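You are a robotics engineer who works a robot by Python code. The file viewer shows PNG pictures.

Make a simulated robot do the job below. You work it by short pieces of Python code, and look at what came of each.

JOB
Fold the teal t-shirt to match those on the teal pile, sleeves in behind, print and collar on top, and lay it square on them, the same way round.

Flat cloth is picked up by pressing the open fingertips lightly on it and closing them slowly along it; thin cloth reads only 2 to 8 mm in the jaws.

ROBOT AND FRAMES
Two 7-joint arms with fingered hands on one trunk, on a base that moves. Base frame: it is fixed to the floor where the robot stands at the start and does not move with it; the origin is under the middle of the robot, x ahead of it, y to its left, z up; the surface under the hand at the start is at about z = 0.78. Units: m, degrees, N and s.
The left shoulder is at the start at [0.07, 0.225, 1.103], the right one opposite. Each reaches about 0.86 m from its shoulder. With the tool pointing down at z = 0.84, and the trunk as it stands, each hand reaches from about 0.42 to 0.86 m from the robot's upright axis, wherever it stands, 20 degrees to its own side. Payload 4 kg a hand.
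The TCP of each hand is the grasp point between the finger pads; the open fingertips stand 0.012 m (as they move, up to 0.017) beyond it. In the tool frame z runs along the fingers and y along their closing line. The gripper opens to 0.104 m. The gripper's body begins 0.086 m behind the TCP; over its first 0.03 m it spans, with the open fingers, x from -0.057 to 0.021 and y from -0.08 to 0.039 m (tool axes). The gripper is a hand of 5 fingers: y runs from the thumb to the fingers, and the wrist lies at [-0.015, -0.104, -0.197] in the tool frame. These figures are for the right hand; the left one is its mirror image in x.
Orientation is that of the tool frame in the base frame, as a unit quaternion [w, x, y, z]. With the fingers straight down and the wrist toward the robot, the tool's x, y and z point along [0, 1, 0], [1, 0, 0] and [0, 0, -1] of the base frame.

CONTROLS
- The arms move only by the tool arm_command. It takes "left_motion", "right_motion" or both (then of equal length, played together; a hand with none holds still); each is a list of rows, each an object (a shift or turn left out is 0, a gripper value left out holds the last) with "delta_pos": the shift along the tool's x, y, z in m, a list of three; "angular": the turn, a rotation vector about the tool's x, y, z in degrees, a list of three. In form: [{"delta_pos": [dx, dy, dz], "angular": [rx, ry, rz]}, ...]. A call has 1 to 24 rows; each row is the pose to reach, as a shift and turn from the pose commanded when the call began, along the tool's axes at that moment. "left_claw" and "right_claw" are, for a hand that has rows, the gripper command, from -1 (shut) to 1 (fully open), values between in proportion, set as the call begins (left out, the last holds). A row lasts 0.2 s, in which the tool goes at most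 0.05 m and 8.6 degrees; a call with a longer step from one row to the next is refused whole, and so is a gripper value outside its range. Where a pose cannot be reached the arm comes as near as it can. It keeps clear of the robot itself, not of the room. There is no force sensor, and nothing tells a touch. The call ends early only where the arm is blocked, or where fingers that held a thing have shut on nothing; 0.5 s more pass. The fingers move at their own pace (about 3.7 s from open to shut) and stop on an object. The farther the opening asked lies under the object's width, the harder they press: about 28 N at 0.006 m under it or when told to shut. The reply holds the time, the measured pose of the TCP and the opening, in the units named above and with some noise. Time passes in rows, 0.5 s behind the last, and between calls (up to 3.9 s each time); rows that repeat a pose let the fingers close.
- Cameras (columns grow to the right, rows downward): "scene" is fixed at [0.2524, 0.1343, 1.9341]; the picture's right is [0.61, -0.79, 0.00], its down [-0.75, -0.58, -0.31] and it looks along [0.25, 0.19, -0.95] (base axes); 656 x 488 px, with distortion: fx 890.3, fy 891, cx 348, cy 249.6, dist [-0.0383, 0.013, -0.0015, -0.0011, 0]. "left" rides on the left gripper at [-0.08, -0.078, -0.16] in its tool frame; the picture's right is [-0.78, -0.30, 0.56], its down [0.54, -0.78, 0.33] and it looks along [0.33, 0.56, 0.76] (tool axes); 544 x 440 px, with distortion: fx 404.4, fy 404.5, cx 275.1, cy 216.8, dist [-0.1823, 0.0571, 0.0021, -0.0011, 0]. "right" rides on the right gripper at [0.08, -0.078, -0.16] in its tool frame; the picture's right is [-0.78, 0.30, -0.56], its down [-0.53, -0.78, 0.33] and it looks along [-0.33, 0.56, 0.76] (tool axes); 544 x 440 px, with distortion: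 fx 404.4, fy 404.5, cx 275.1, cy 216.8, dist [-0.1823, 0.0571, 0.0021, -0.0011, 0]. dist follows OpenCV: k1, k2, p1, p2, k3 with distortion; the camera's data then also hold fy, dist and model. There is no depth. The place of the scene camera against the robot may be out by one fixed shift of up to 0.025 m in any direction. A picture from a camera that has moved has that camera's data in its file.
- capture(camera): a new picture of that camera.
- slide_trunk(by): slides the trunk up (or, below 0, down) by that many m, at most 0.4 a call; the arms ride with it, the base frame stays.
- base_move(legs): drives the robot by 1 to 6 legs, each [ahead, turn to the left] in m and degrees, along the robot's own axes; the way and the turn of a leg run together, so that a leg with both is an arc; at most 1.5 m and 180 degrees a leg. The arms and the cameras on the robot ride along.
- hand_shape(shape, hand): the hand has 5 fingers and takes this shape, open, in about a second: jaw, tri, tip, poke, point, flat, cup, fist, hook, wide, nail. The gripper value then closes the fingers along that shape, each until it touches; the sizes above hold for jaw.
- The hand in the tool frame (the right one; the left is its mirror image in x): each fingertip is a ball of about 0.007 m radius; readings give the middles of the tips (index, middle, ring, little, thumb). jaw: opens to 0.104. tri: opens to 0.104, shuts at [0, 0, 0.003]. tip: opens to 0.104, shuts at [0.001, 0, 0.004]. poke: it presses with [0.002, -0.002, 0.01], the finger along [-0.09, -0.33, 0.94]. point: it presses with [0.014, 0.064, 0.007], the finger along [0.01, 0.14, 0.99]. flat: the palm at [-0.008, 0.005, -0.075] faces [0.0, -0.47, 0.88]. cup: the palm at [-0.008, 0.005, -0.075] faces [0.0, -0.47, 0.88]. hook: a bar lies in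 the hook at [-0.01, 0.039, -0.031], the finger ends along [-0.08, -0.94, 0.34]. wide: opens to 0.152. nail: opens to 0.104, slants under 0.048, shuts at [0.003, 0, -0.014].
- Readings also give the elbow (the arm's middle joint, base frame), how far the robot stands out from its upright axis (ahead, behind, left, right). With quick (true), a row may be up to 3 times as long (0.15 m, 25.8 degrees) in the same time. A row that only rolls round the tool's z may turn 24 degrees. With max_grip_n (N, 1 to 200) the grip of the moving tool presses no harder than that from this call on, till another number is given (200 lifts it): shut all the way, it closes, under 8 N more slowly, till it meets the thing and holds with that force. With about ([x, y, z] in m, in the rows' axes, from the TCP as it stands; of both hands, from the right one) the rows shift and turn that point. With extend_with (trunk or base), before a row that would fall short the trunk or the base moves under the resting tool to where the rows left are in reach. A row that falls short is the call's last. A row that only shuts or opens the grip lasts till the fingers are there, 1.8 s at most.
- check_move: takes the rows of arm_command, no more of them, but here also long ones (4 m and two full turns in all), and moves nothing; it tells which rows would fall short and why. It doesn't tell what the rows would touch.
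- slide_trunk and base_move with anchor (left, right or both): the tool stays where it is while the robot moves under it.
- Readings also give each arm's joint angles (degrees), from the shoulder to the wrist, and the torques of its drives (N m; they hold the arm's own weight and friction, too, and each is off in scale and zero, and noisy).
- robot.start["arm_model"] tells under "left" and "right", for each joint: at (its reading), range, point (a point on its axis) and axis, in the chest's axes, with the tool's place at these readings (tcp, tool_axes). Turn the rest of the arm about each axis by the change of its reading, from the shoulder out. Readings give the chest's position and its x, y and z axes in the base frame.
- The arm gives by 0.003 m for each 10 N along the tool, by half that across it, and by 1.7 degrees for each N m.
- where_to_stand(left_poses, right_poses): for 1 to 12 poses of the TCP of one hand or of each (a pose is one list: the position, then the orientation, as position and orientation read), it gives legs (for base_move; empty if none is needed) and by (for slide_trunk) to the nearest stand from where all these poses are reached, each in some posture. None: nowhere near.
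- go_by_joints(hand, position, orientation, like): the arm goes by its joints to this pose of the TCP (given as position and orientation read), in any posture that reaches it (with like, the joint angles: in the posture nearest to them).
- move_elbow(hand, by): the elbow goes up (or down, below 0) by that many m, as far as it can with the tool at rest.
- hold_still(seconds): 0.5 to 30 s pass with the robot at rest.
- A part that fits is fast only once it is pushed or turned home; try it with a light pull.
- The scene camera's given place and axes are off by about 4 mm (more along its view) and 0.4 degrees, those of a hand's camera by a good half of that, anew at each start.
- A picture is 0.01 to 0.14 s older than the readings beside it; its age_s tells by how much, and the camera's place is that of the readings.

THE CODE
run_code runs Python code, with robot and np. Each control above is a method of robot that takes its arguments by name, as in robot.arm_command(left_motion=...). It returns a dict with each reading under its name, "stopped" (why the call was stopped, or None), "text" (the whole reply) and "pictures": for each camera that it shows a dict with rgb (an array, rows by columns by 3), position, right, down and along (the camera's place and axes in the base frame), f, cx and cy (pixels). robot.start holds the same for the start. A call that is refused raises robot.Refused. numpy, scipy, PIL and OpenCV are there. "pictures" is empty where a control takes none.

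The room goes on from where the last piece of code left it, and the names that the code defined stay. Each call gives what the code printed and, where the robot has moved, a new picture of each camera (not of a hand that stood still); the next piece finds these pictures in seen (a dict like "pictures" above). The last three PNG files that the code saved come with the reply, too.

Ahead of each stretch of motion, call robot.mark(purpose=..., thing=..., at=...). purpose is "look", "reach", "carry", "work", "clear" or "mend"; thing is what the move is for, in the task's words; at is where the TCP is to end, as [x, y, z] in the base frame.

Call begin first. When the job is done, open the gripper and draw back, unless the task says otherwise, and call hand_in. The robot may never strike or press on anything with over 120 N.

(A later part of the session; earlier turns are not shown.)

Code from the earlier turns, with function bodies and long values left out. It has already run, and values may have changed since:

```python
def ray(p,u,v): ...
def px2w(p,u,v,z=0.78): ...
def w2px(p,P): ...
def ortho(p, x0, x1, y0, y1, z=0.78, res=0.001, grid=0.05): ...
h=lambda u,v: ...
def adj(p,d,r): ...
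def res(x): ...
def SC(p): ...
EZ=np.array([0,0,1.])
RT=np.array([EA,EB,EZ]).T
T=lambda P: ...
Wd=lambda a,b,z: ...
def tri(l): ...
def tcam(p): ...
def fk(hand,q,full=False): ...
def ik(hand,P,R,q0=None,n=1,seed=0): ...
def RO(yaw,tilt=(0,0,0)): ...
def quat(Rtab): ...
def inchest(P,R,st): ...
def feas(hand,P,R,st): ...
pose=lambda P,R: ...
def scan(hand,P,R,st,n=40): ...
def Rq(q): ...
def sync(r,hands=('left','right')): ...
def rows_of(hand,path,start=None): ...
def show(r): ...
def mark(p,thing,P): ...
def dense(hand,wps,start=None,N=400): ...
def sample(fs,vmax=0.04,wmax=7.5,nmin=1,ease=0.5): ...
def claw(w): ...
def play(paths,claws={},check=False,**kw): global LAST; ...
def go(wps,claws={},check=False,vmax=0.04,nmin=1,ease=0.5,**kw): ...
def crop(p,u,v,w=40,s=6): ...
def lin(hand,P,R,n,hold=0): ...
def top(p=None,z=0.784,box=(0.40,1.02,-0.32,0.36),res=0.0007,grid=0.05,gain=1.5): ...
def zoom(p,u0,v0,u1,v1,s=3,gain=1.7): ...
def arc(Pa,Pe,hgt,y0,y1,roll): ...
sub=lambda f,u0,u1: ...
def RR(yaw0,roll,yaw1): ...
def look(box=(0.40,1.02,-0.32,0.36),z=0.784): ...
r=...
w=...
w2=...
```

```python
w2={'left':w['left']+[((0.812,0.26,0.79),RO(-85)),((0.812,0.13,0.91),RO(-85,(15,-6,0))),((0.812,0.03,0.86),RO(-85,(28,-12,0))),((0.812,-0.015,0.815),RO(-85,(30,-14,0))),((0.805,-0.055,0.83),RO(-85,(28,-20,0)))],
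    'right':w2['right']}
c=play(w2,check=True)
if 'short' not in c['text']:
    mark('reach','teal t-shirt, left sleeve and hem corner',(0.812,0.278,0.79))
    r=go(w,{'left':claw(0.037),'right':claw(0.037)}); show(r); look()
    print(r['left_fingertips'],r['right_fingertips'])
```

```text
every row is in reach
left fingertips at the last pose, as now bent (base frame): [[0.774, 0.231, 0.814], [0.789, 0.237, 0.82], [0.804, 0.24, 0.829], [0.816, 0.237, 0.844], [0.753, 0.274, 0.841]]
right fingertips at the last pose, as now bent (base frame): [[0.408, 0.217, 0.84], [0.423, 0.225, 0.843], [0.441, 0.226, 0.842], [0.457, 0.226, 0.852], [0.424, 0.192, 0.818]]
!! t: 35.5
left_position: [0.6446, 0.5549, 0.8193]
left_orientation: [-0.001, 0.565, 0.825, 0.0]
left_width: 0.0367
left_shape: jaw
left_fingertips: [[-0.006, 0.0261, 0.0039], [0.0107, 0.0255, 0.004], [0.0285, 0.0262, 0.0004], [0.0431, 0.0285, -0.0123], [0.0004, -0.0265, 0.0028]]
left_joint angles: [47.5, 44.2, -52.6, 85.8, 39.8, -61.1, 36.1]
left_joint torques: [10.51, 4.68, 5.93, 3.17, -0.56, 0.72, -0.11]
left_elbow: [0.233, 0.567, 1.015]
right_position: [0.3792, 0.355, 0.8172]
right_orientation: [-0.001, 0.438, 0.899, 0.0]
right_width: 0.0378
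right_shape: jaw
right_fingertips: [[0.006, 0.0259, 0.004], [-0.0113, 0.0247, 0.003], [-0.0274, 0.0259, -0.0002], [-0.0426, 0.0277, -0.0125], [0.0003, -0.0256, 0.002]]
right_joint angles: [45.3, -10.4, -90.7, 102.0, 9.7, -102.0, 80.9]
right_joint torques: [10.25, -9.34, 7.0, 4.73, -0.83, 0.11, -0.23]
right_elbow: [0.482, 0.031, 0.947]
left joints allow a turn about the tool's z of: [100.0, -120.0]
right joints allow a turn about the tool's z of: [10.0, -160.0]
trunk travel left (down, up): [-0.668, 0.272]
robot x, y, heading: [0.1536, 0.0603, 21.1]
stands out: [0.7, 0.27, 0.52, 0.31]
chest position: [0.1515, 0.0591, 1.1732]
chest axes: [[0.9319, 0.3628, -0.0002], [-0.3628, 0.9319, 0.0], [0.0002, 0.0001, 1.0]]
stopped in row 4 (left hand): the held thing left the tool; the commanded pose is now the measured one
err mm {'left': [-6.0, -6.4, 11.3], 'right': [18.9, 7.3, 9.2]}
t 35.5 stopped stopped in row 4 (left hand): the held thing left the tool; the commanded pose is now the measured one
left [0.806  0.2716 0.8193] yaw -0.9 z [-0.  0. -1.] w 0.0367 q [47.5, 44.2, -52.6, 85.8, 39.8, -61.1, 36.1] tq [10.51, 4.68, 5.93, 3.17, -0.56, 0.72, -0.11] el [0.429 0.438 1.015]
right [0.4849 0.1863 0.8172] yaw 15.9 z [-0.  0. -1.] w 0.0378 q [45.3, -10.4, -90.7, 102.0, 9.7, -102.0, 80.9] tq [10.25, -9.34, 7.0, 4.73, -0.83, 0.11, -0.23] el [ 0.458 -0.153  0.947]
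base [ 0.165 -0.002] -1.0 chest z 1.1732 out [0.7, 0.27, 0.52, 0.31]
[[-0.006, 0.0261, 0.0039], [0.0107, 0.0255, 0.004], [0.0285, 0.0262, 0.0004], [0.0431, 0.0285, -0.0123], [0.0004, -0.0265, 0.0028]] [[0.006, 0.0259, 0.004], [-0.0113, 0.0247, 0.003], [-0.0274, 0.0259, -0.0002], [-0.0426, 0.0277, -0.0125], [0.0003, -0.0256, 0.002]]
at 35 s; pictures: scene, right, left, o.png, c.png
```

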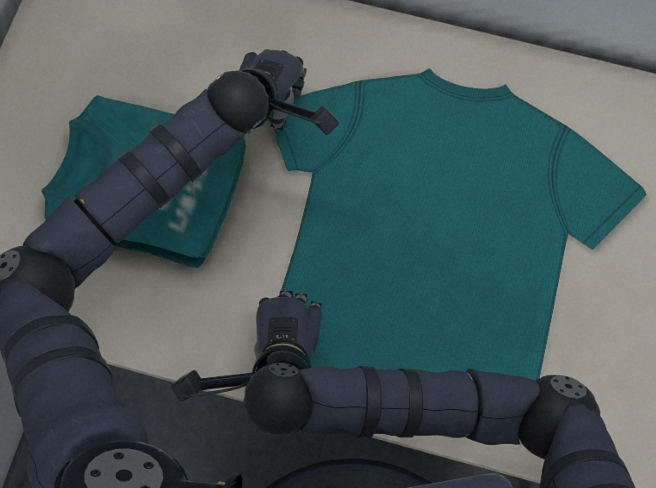

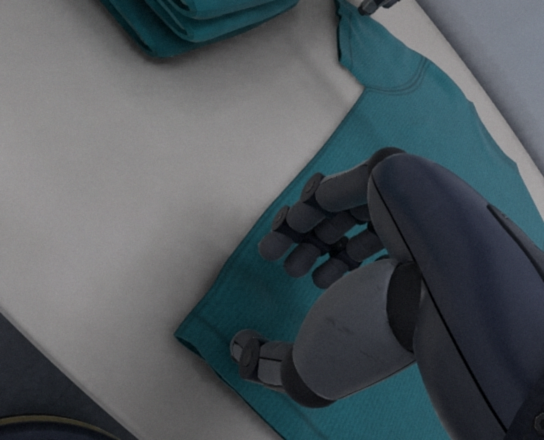

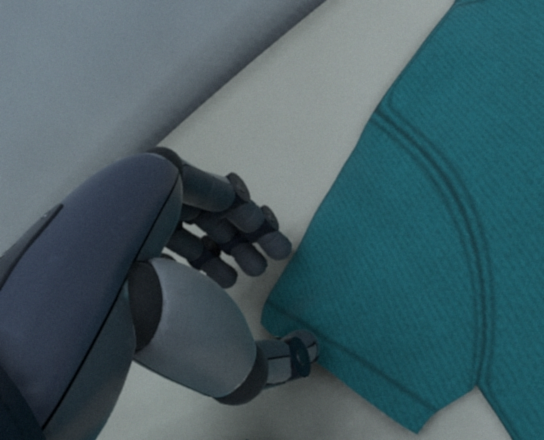

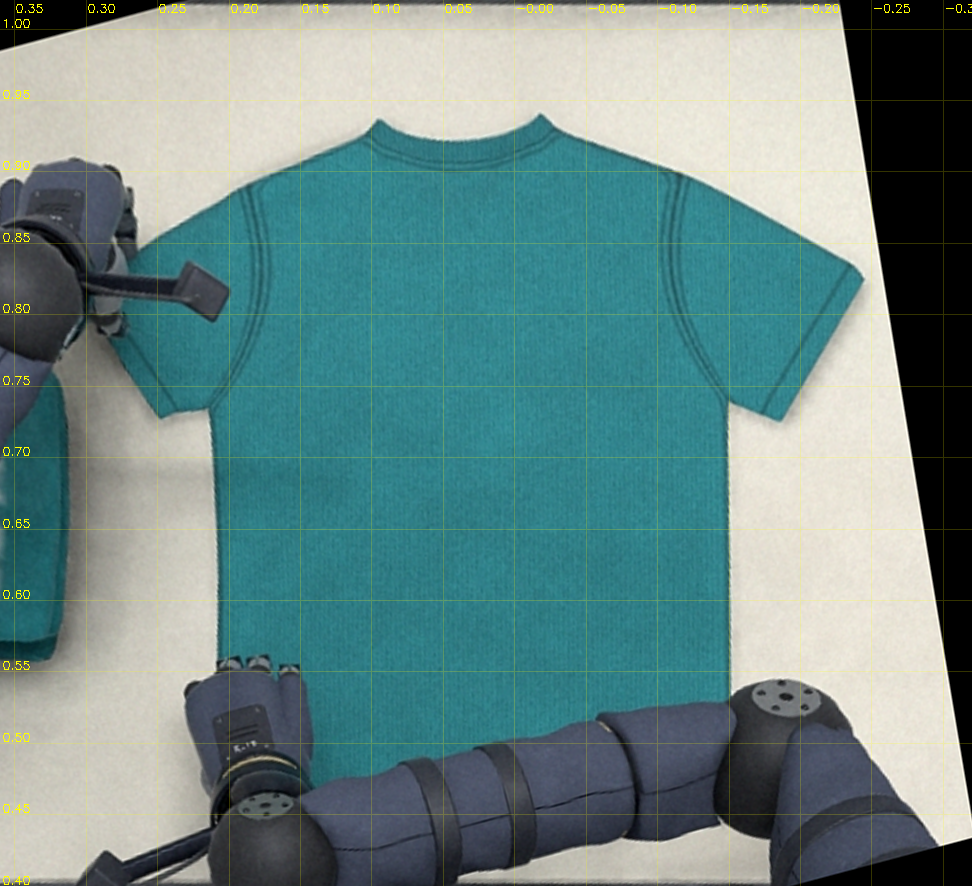

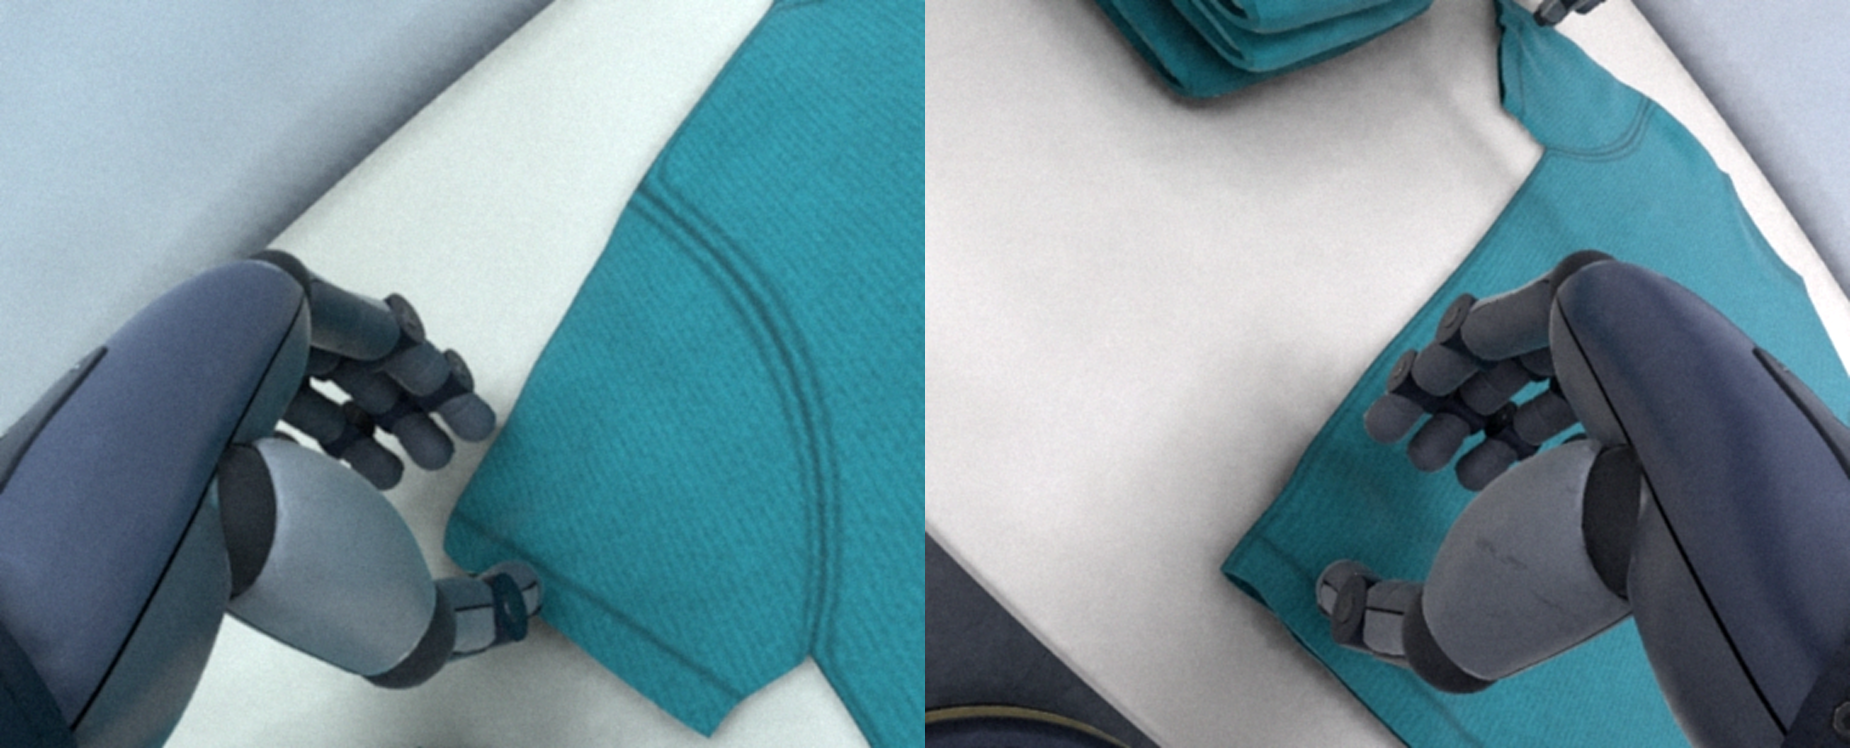

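```python
print([T(px2w(seen['left'],u,v,0.784)).round(3) for u,v in [(262,323),(418,434),(476,386)]],T(px2w(seen['right'],176,336,0.784)).round(3))
w={'left':[((0.808,0.278,0.82),RO(-70)),((0.808,0.279,0.808),RO(-85))],'right':[((0.467,0.18,0.82),RO(75)),((0.464,0.18,0.808),RO(90))]}
r=go(w); show(r); look()
def tips(r,hd):
    P=T(r[hd+'_position']);R=RT.T@Rq(r[hd+'_orientation']); return (P+np.array(r[hd+'_fingertips'])@R.T).round(3)
print(tips(r,'left'),tips(r,'right'))
```

```text
[array([0.811, 0.307, 0.784]), array([0.726, 0.249, 0.784]), array([0.733, 0.216, 0.784])] [0.449 0.2   0.784]
err mm {'left': [0.3, 0.6, -0.1], 'right': [-0.2, 0.1, 0.6]}
t 38.9 stopped None
left [0.8083 0.2796 0.8079] yaw -85.1 z [ 0.  0. -1.] w 0.0367 q [63.0, 29.2, -50.8, 34.3, 93.8, -82.3, -90.2] tq [13.87, 2.38, 3.34, 3.31, 0.63, 0.08, -0.02] el [0.507 0.365 1.05 ]
right [0.4638 0.1801 0.8086] yaw 90.0 z [-0.  0. -1.] w 0.0378 q [62.4, 3.4, -95.9, 103.7, 53.3, -53.5, 13.9] tq [12.73, -5.21, 9.1, 3.53, -0.21, 0.71, -0.13] el [ 0.521 -0.232  1.017]
base [ 0.165 -0.002] -1.0 chest z 1.1723 out [0.71, 0.27, 0.45, 0.31]
[[0.805 0.253 0.804]
 [0.821 0.255 0.804]
 [0.839 0.256 0.808]
 [0.854 0.255 0.82 ]
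 [0.806 0.306 0.805]] [[0.458 0.206 0.805]
 [0.475 0.205 0.806]
 [0.491 0.206 0.809]
 [0.506 0.208 0.821]
 [0.464 0.155 0.807]]
at 39 s; pictures: scene, right, left, o.png, c.png
```

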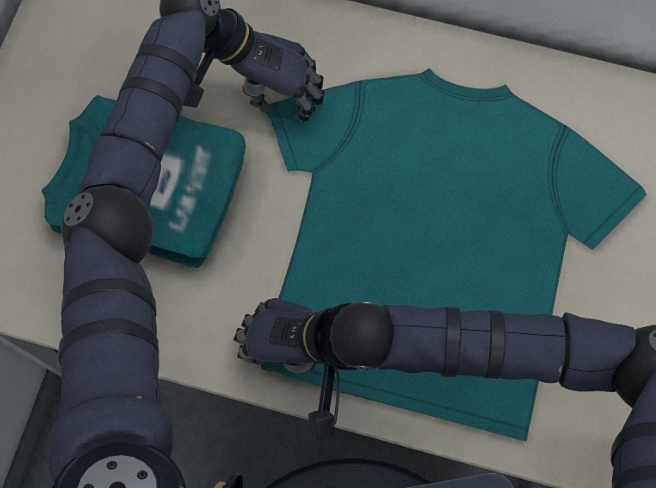

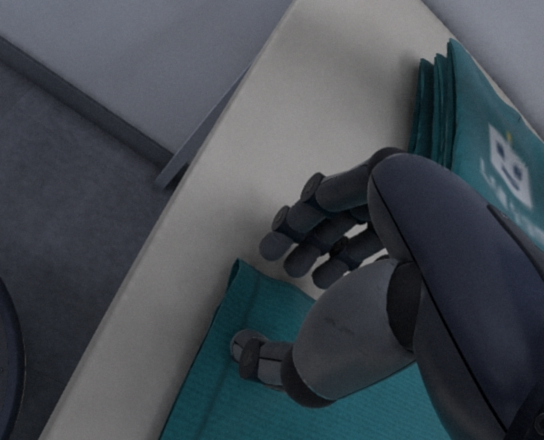

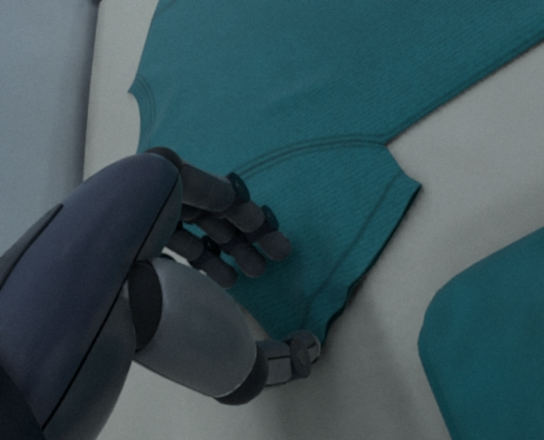

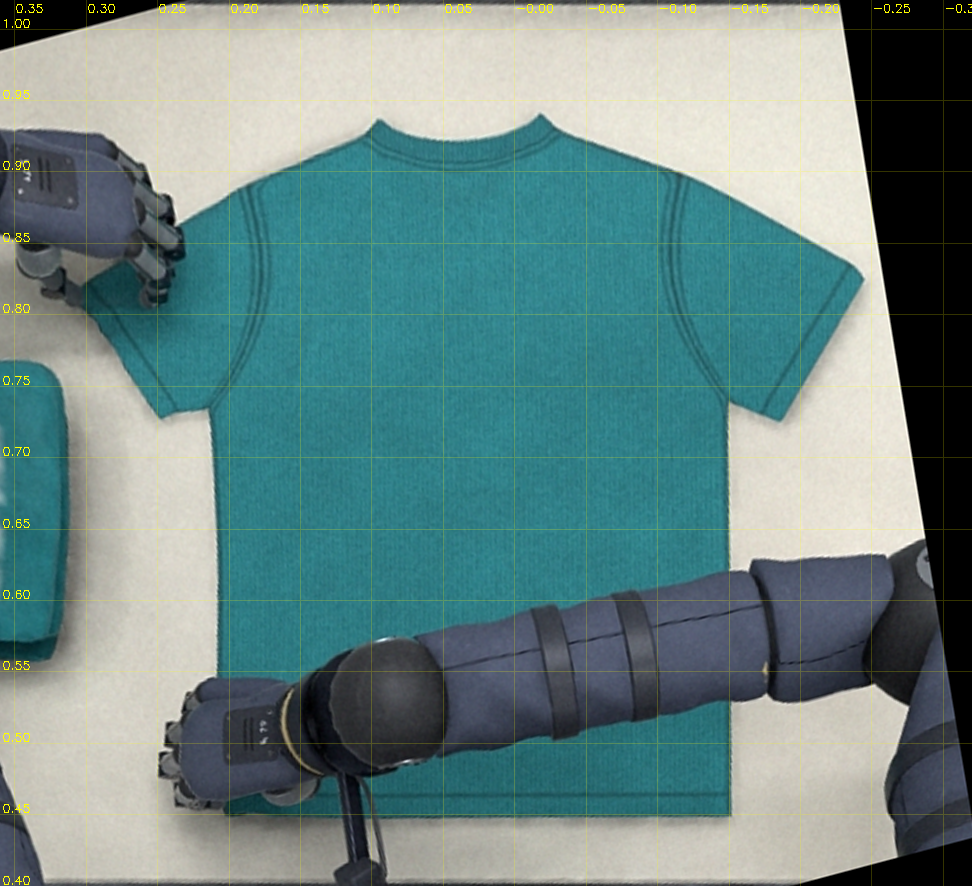

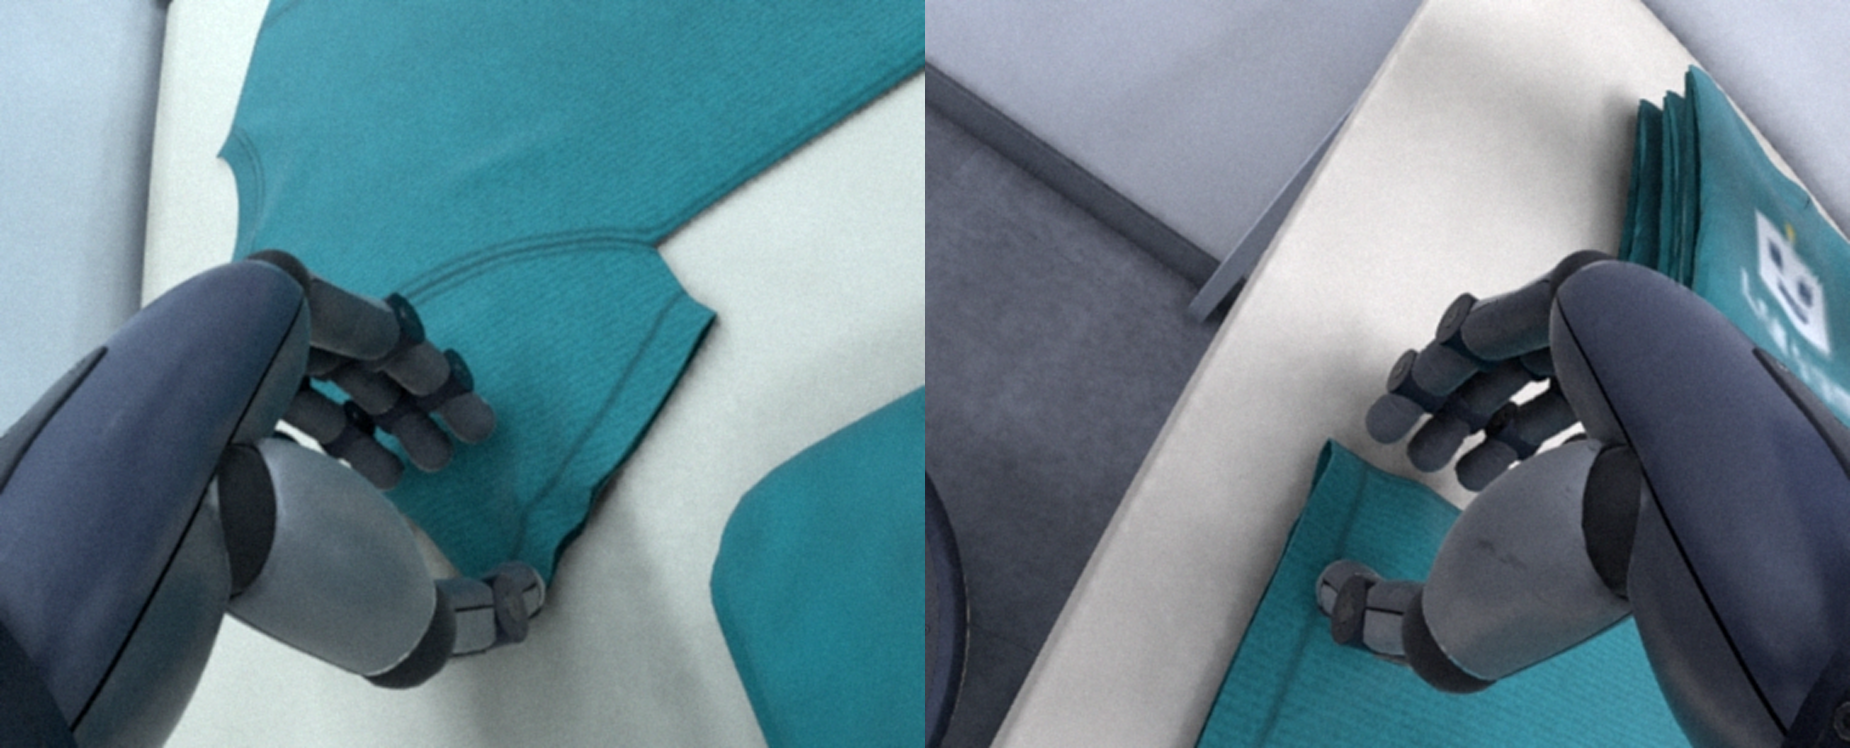

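```python
r=go({'left':[((0.809,0.275,0.80),RO(-85)),((0.809,0.275,0.7902),RO(-85))],'right':[((0.464,0.176,0.80),RO(90)),((0.464,0.176,0.7902),RO(90))]},nmin=3,ease=0.8)
mark('work','teal t-shirt, pinch left edge',(0.81,0.257,0.79))
r=play({'left':lin('left',(0.8105,0.257,0.7905),RO(-85),7,1),'right':lin('right',(0.464,0.158,0.7905),RO(90),7,1)},{'left':-1,'right':-1}); show(r); look()
```

```text
err mm {'left': [-0.1, -0.7, 3.2], 'right': [-0.5, 0.2, 2.2]}
err mm {'left': [0.3, -1.5, 4.0], 'right': [-1.2, 0.3, 2.6]}
t 42.1 stopped None
left [0.8108 0.2555 0.7945] yaw -85.0 z [ 0.  0. -1.] w 0.0 q [62.0, 26.7, -50.6, 33.7, 92.7, -80.1, -89.5] tq [10.82, 2.77, 2.31, 1.45, -0.26, 0.32, -0.19] el [0.51  0.352 1.042]
right [0.4628 0.1583 0.7931] yaw 89.9 z [-0.  0. -1.] w 0.0 q [60.9, 7.1, -97.1, 105.7, 51.7, -51.8, 13.0] tq [11.89, -3.6, 7.07, 2.95, -0.14, 0.41, -0.16] el [ 0.515 -0.254  1.01 ]
base [ 0.165 -0.002] -1.0 chest z 1.1723 out [0.71, 0.27, 0.44, 0.31]
at 43 s; pictures: scene, right, left, o.png, c.png
```

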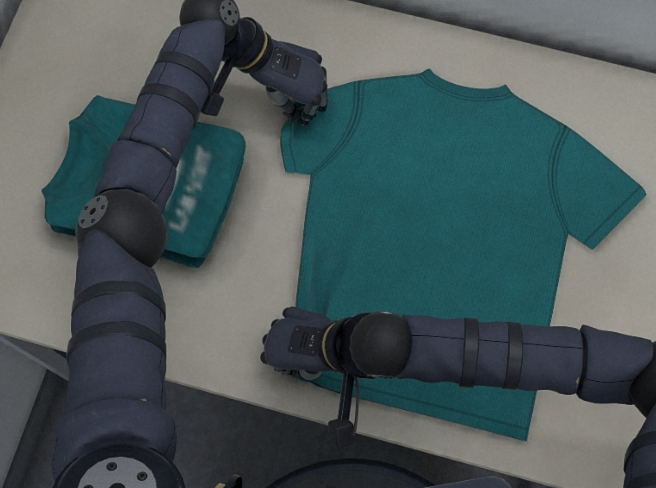

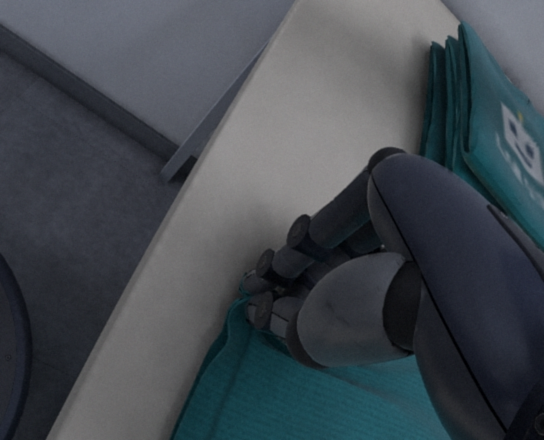

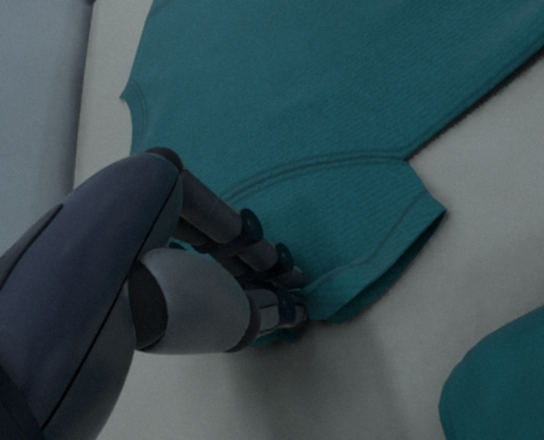

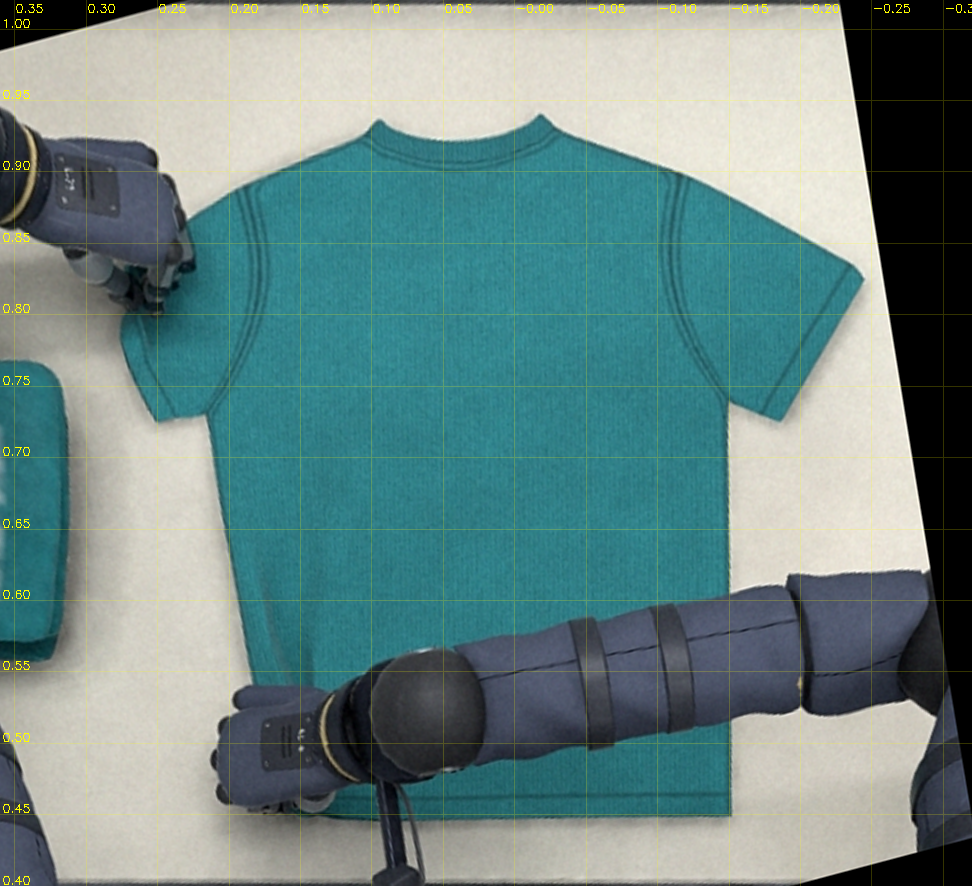

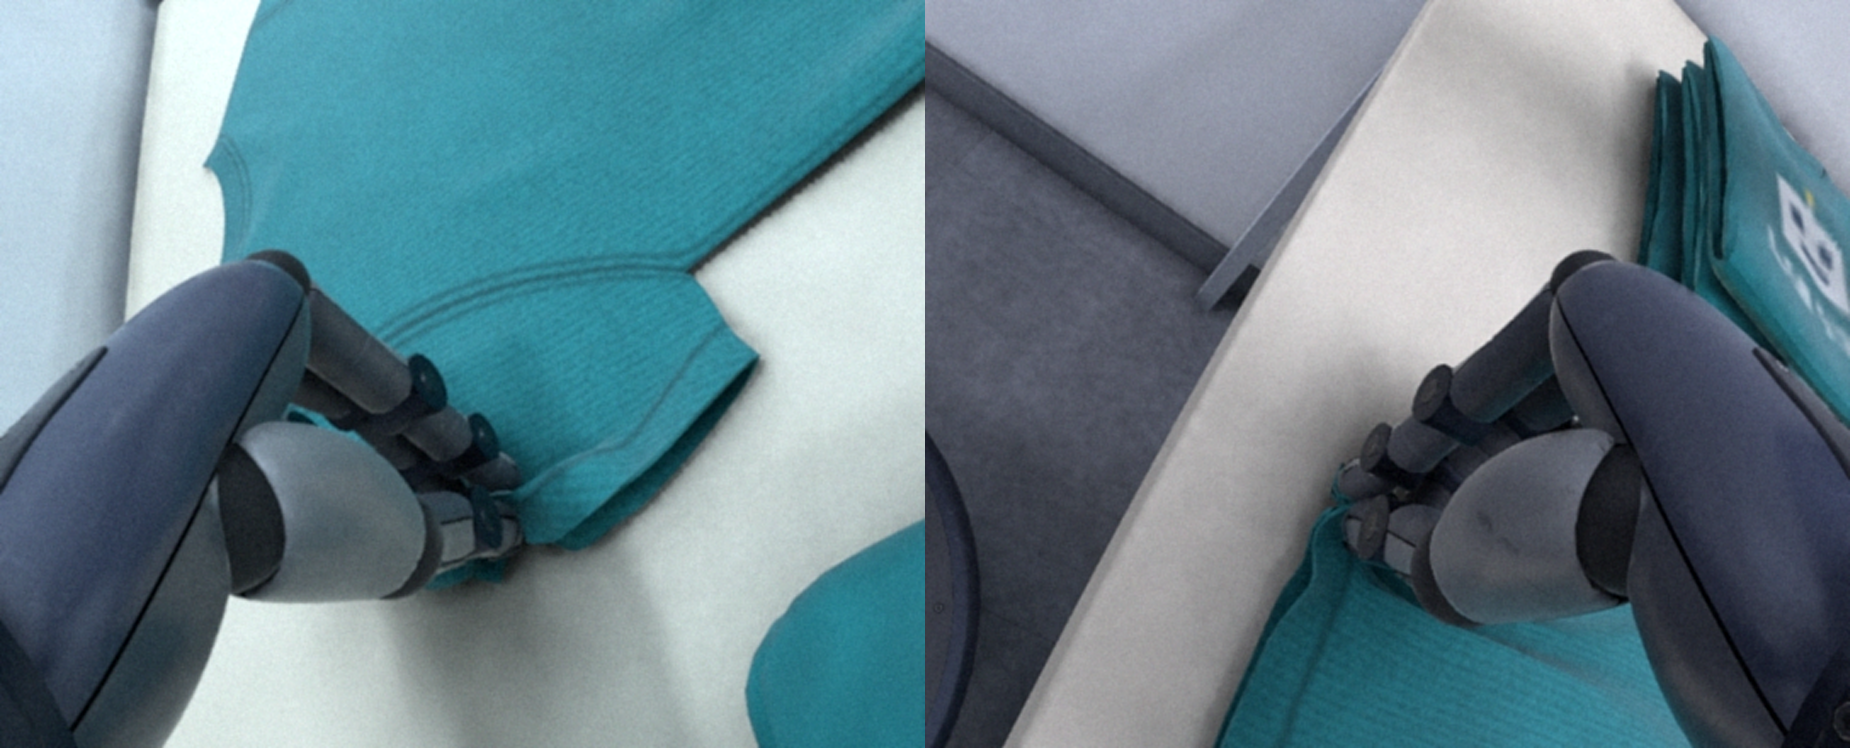

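```python
def arcE(Ea,Ee,hgt,yaw,tilt,yaw1=None):
    Ea=np.array(Ea,float);Ee=np.array(Ee,float); yaw1=yaw if yaw1 is None else yaw1
    def f(u):
        th=np.pi*u; s=0.5-0.5*np.cos(th)
        R=RO(yaw+(yaw1-yaw)*s,np.array(tilt)*s)
        return Ea+(Ee-Ea)*s+EZ*hgt*np.sin(th)-0.010*R[:,2],R
    return f
fL=arcE((0.8105,0.257,0.784),(0.812,0.003,0.80),0.102,-85,(30,-14,0))
fR=arcE((0.464,0.158,0.784),(0.464,0.080,0.797),0.028,90,(40,0,0))
mark('work','teal t-shirt, fold left side in',(0.81,0.0,0.81))
r=play(sample({'left':sub(fL,0,0.78),'right':sub(fR,0,0.78)},vmax=0.028)); show(r); look()
```

```text
err mm {'left': [-0.1, 0.3, -0.1], 'right': [0.6, -0.1, 0.5]}
t 46.5 stopped None
left [0.8096 0.0281 0.8718] yaw -81.4 z [ 0.21  0.44 -0.87] w 0.0 q [71.9, 10.0, -71.7, 61.6, 63.4, -76.3, -40.6] tq [14.13, -0.94, 5.54, 2.62, -0.17, 0.47, -0.09] el [0.551 0.256 1.077]
right [0.4646 0.083  0.822 ] yaw 90.0 z [ 0.    0.57 -0.82] w 0.0 q [58.8, 35.9, -106.2, 116.7, 54.2, -1.3, -4.2] tq [11.73, -0.87, 7.67, 5.28, 0.06, 1.08, -0.07] el [ 0.462 -0.41   1.024]
base [ 0.165 -0.002] -1.0 chest z 1.1731 out [0.7, 0.27, 0.34, 0.47]
at 49 s; pictures: scene, right, left, o.png, c.png
```

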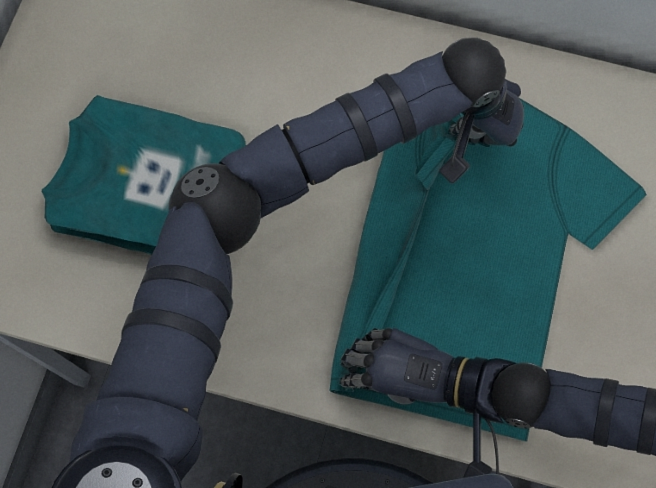

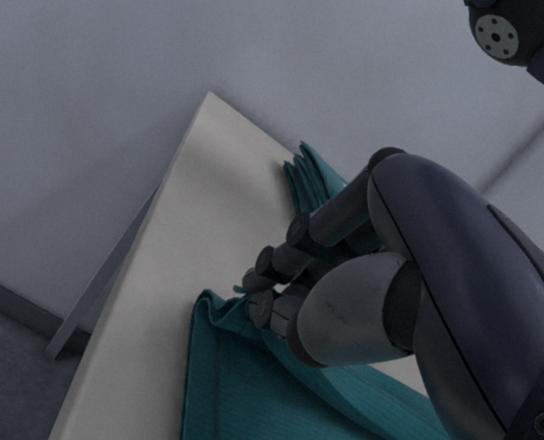

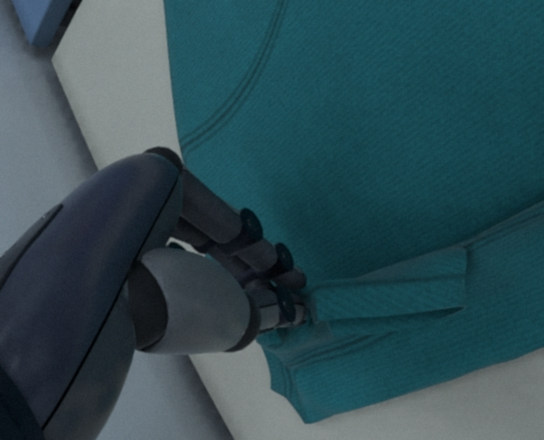

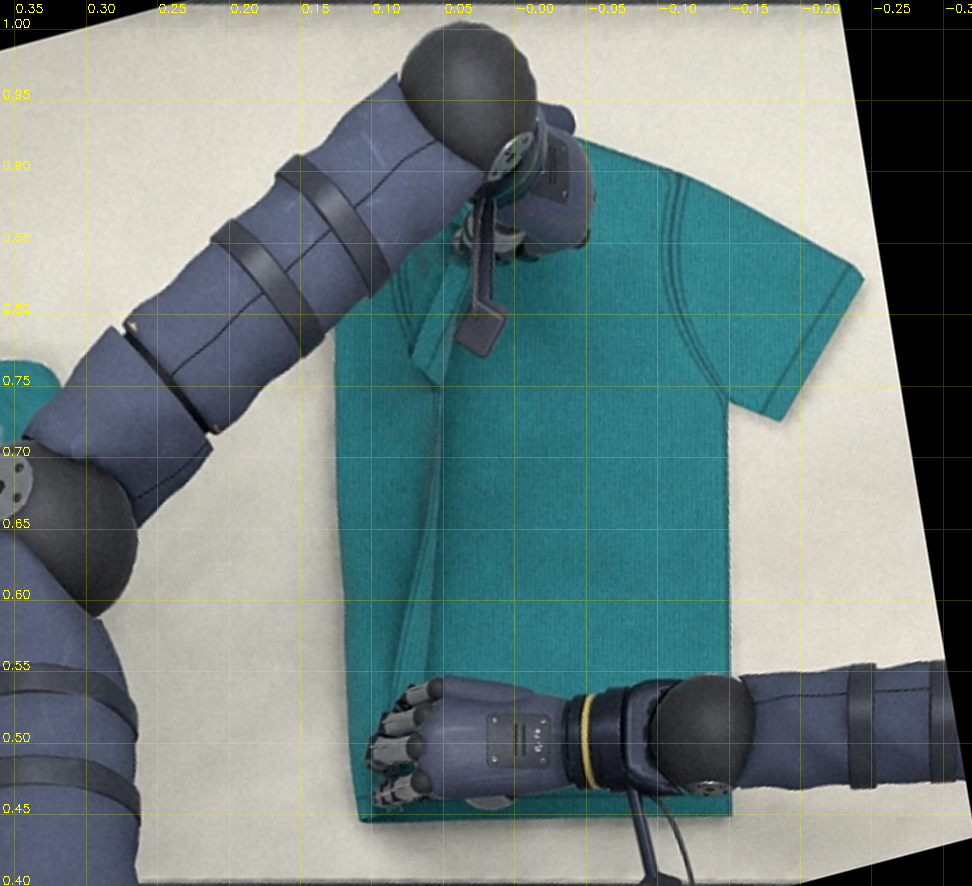

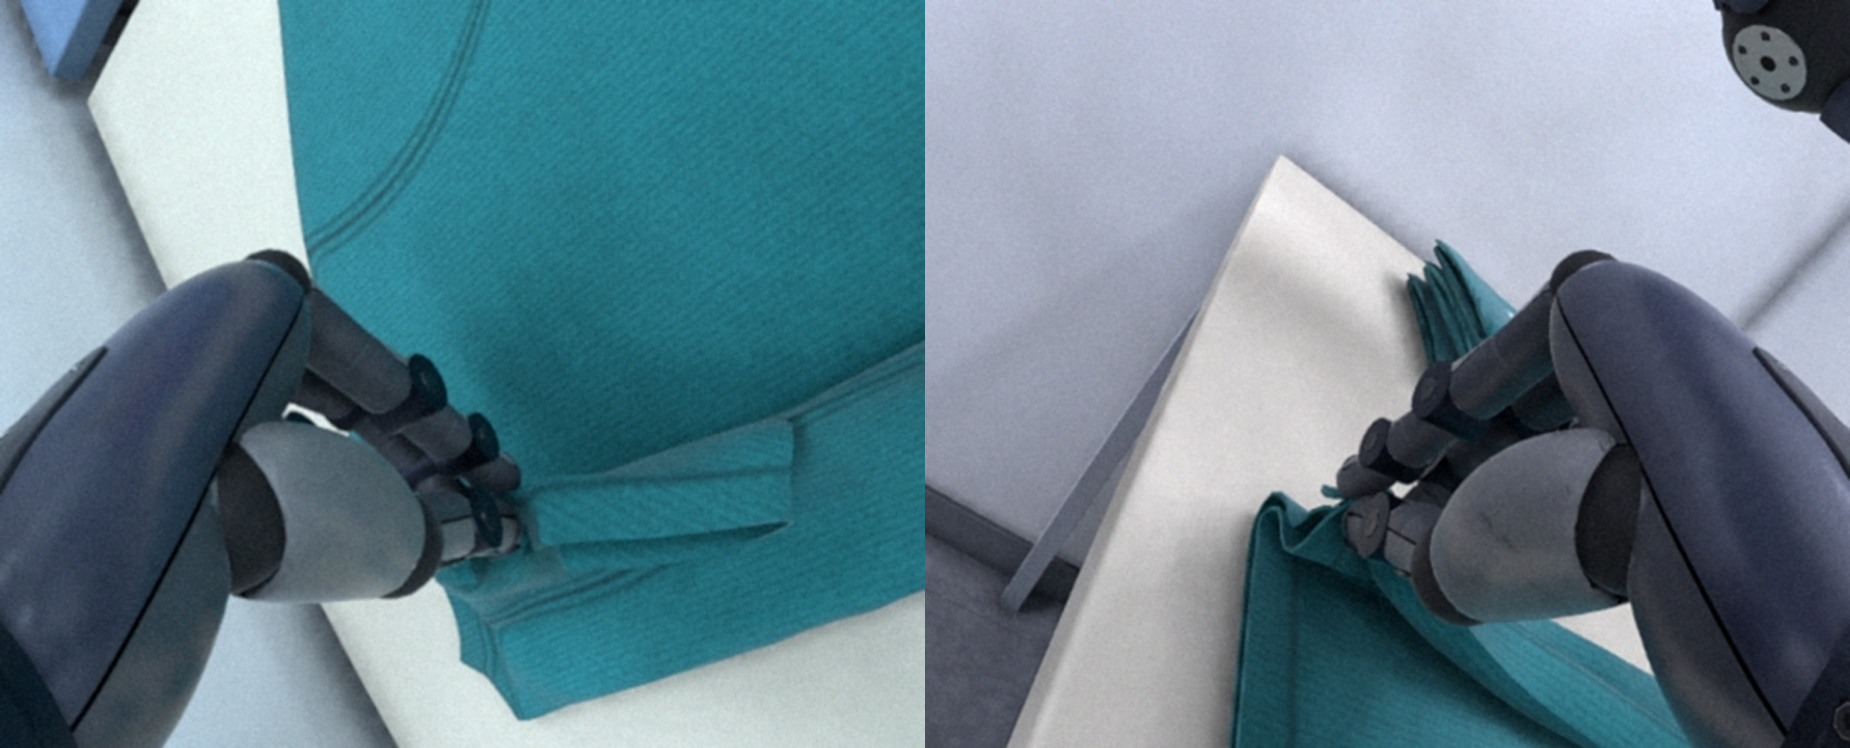

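```python
print([T(px2w(seen['left'],u,v,0.79)).round(3) for u,v in [(307,422),(400,395),(540,349)]])
def EP(E,R): return (np.array(E,float)-0.010*R[:,2],R)
RL=RO(-85,(30,-14,0)); RRr=RO(90,(36,0,0))
r=go({'left':[EP((0.812,0.008,0.83),RL),EP((0.812,-0.003,0.803),RL)],'right':[EP((0.464,0.082,0.799),RRr)]},vmax=0.025); show(r); look()
```

```text
[array([0.916, 0.127, 0.79 ]), array([0.829, 0.126, 0.79 ]), array([0.736, 0.126, 0.79 ])]
err mm {'left': [-0.3, -0.7, -0.2], 'right': [-0.1, -0.3, 0.5]}
t 54.8 stopped None
left [ 0.8094 -0.0087  0.8112] yaw -80.3 z [ 0.23  0.5  -0.84] w 0.0 q [68.4, 1.3, -75.7, 51.2, 57.2, -70.6, -40.0] tq [13.46, -1.18, 4.39, 2.34, -0.44, 0.33, -0.02] el [0.544 0.205 1.056]
right [0.4639 0.0758 0.8076] yaw 89.8 z [-0.    0.59 -0.81] w 0.0 q [60.0, 35.9, -110.4, 114.5, 53.7, 4.0, -4.1] tq [12.33, -0.46, 6.67, 4.49, -0.02, 1.2, -0.14] el [ 0.464 -0.41   1.028]
base [ 0.165 -0.002] -1.0 chest z 1.1731 out [0.7, 0.27, 0.31, 0.48]
at 57 s; pictures: scene, right, left, o.png, c.png
```

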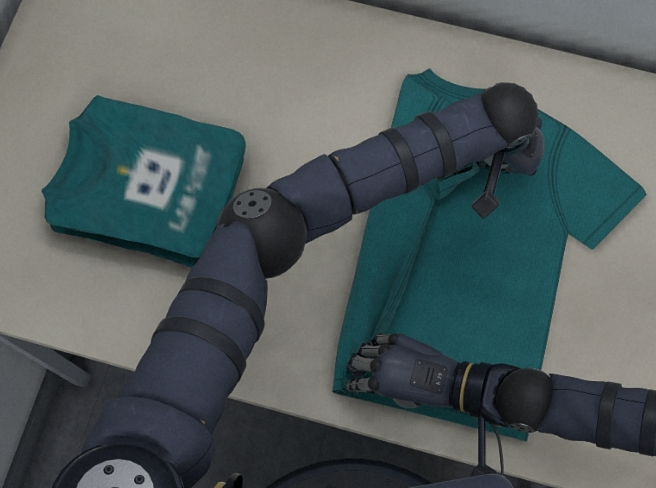

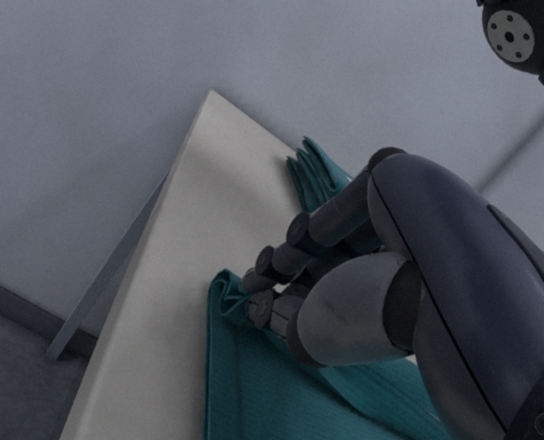

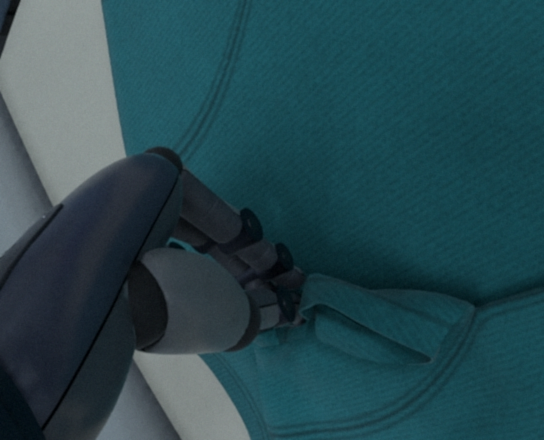

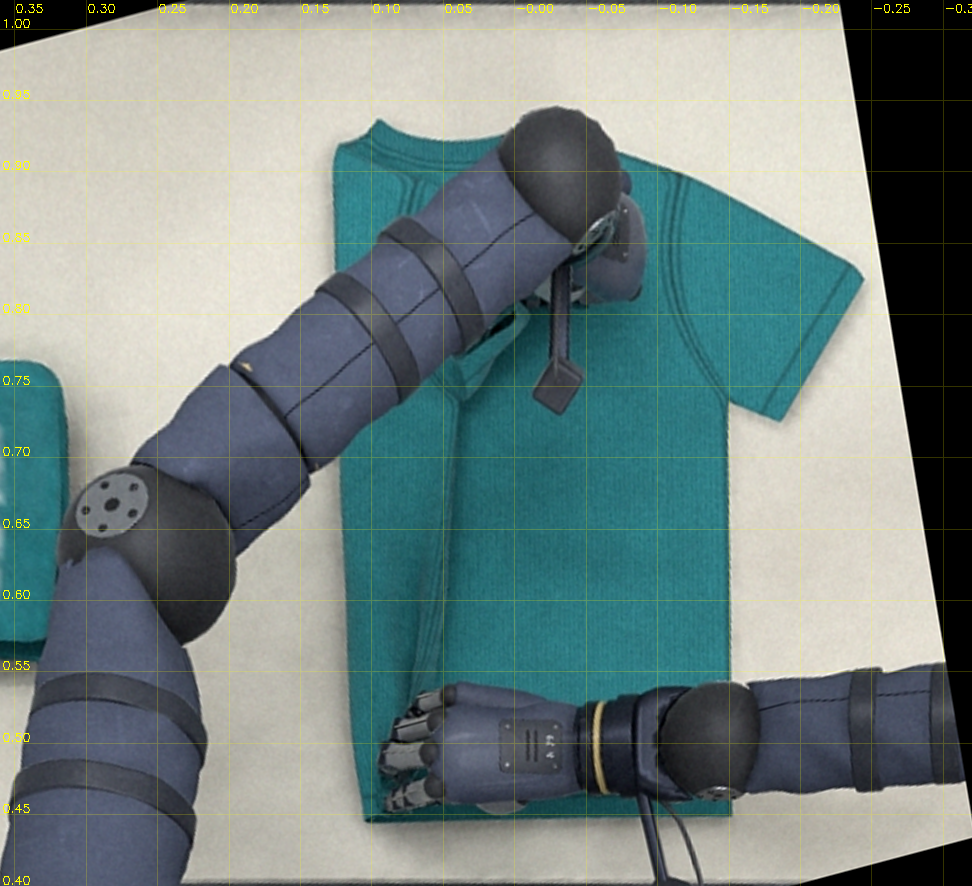

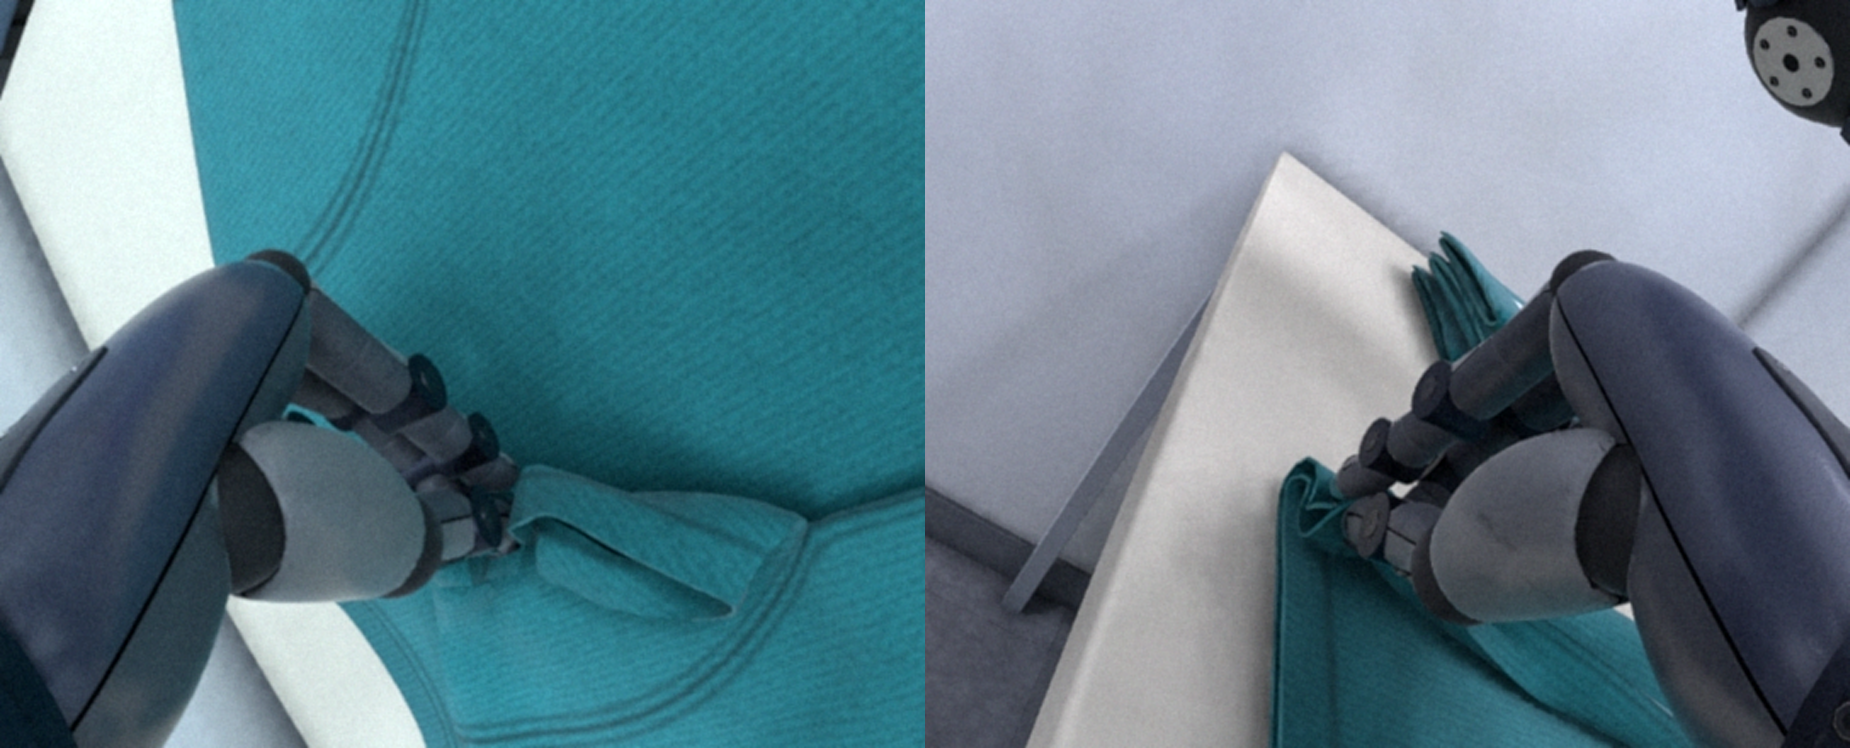

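```python
mark('clear','teal t-shirt, left side',(0.805,-0.06,0.81))
pl=lin('left',(0.809,-0.016,0.811),RO(-85,(27,-14,0)),5); pr=lin('right',(0.464,0.066,0.809),RO(90,(30,0,0)),5)
fl=dense('left',[((0.806,-0.062,0.808),RO(-85,(14,-16,0)))],start=pl[-1]); fr=dense('right',[((0.464,0.02,0.805),RO(90,(14,0,0)))],start=pr[-1])
pl+=[fl((i+1)/4) for i in range(4)]; pr+=[fr((i+1)/4) for i in range(4)]
r=play({'left':pl,'right':pr},{'left':claw(0.03),'right':claw(0.03)}); show(r); look()
```

```text
err mm {'left': [-0.3, -0.4, 0.8], 'right': [-0.1, -0.8, 0.0]}
t 60.3 stopped None
left [ 0.8057 -0.0624  0.8088] yaw -83.1 z [ 0.27  0.24 -0.93] w 0.0304 q [65.0, 2.7, -71.6, 54.5, 62.7, -59.6, -42.4] tq [13.59, -1.82, 4.81, 3.23, -0.08, 0.63, -0.07] el [0.538 0.213 1.038]
right [0.4639 0.0192 0.805 ] yaw 90.1 z [-0.    0.24 -0.97] w 0.0304 q [65.2, 39.7, -105.7, 124.2, 54.4, -25.6, 1.3] tq [11.66, -0.63, 7.39, 3.95, -0.1, 0.97, -0.12] el [ 0.465 -0.427  1.056]
base [ 0.165 -0.002] -1.0 chest z 1.1723 out [0.7, 0.27, 0.31, 0.49]
at 60 s; pictures: scene, right, left, o.png, c.png
```

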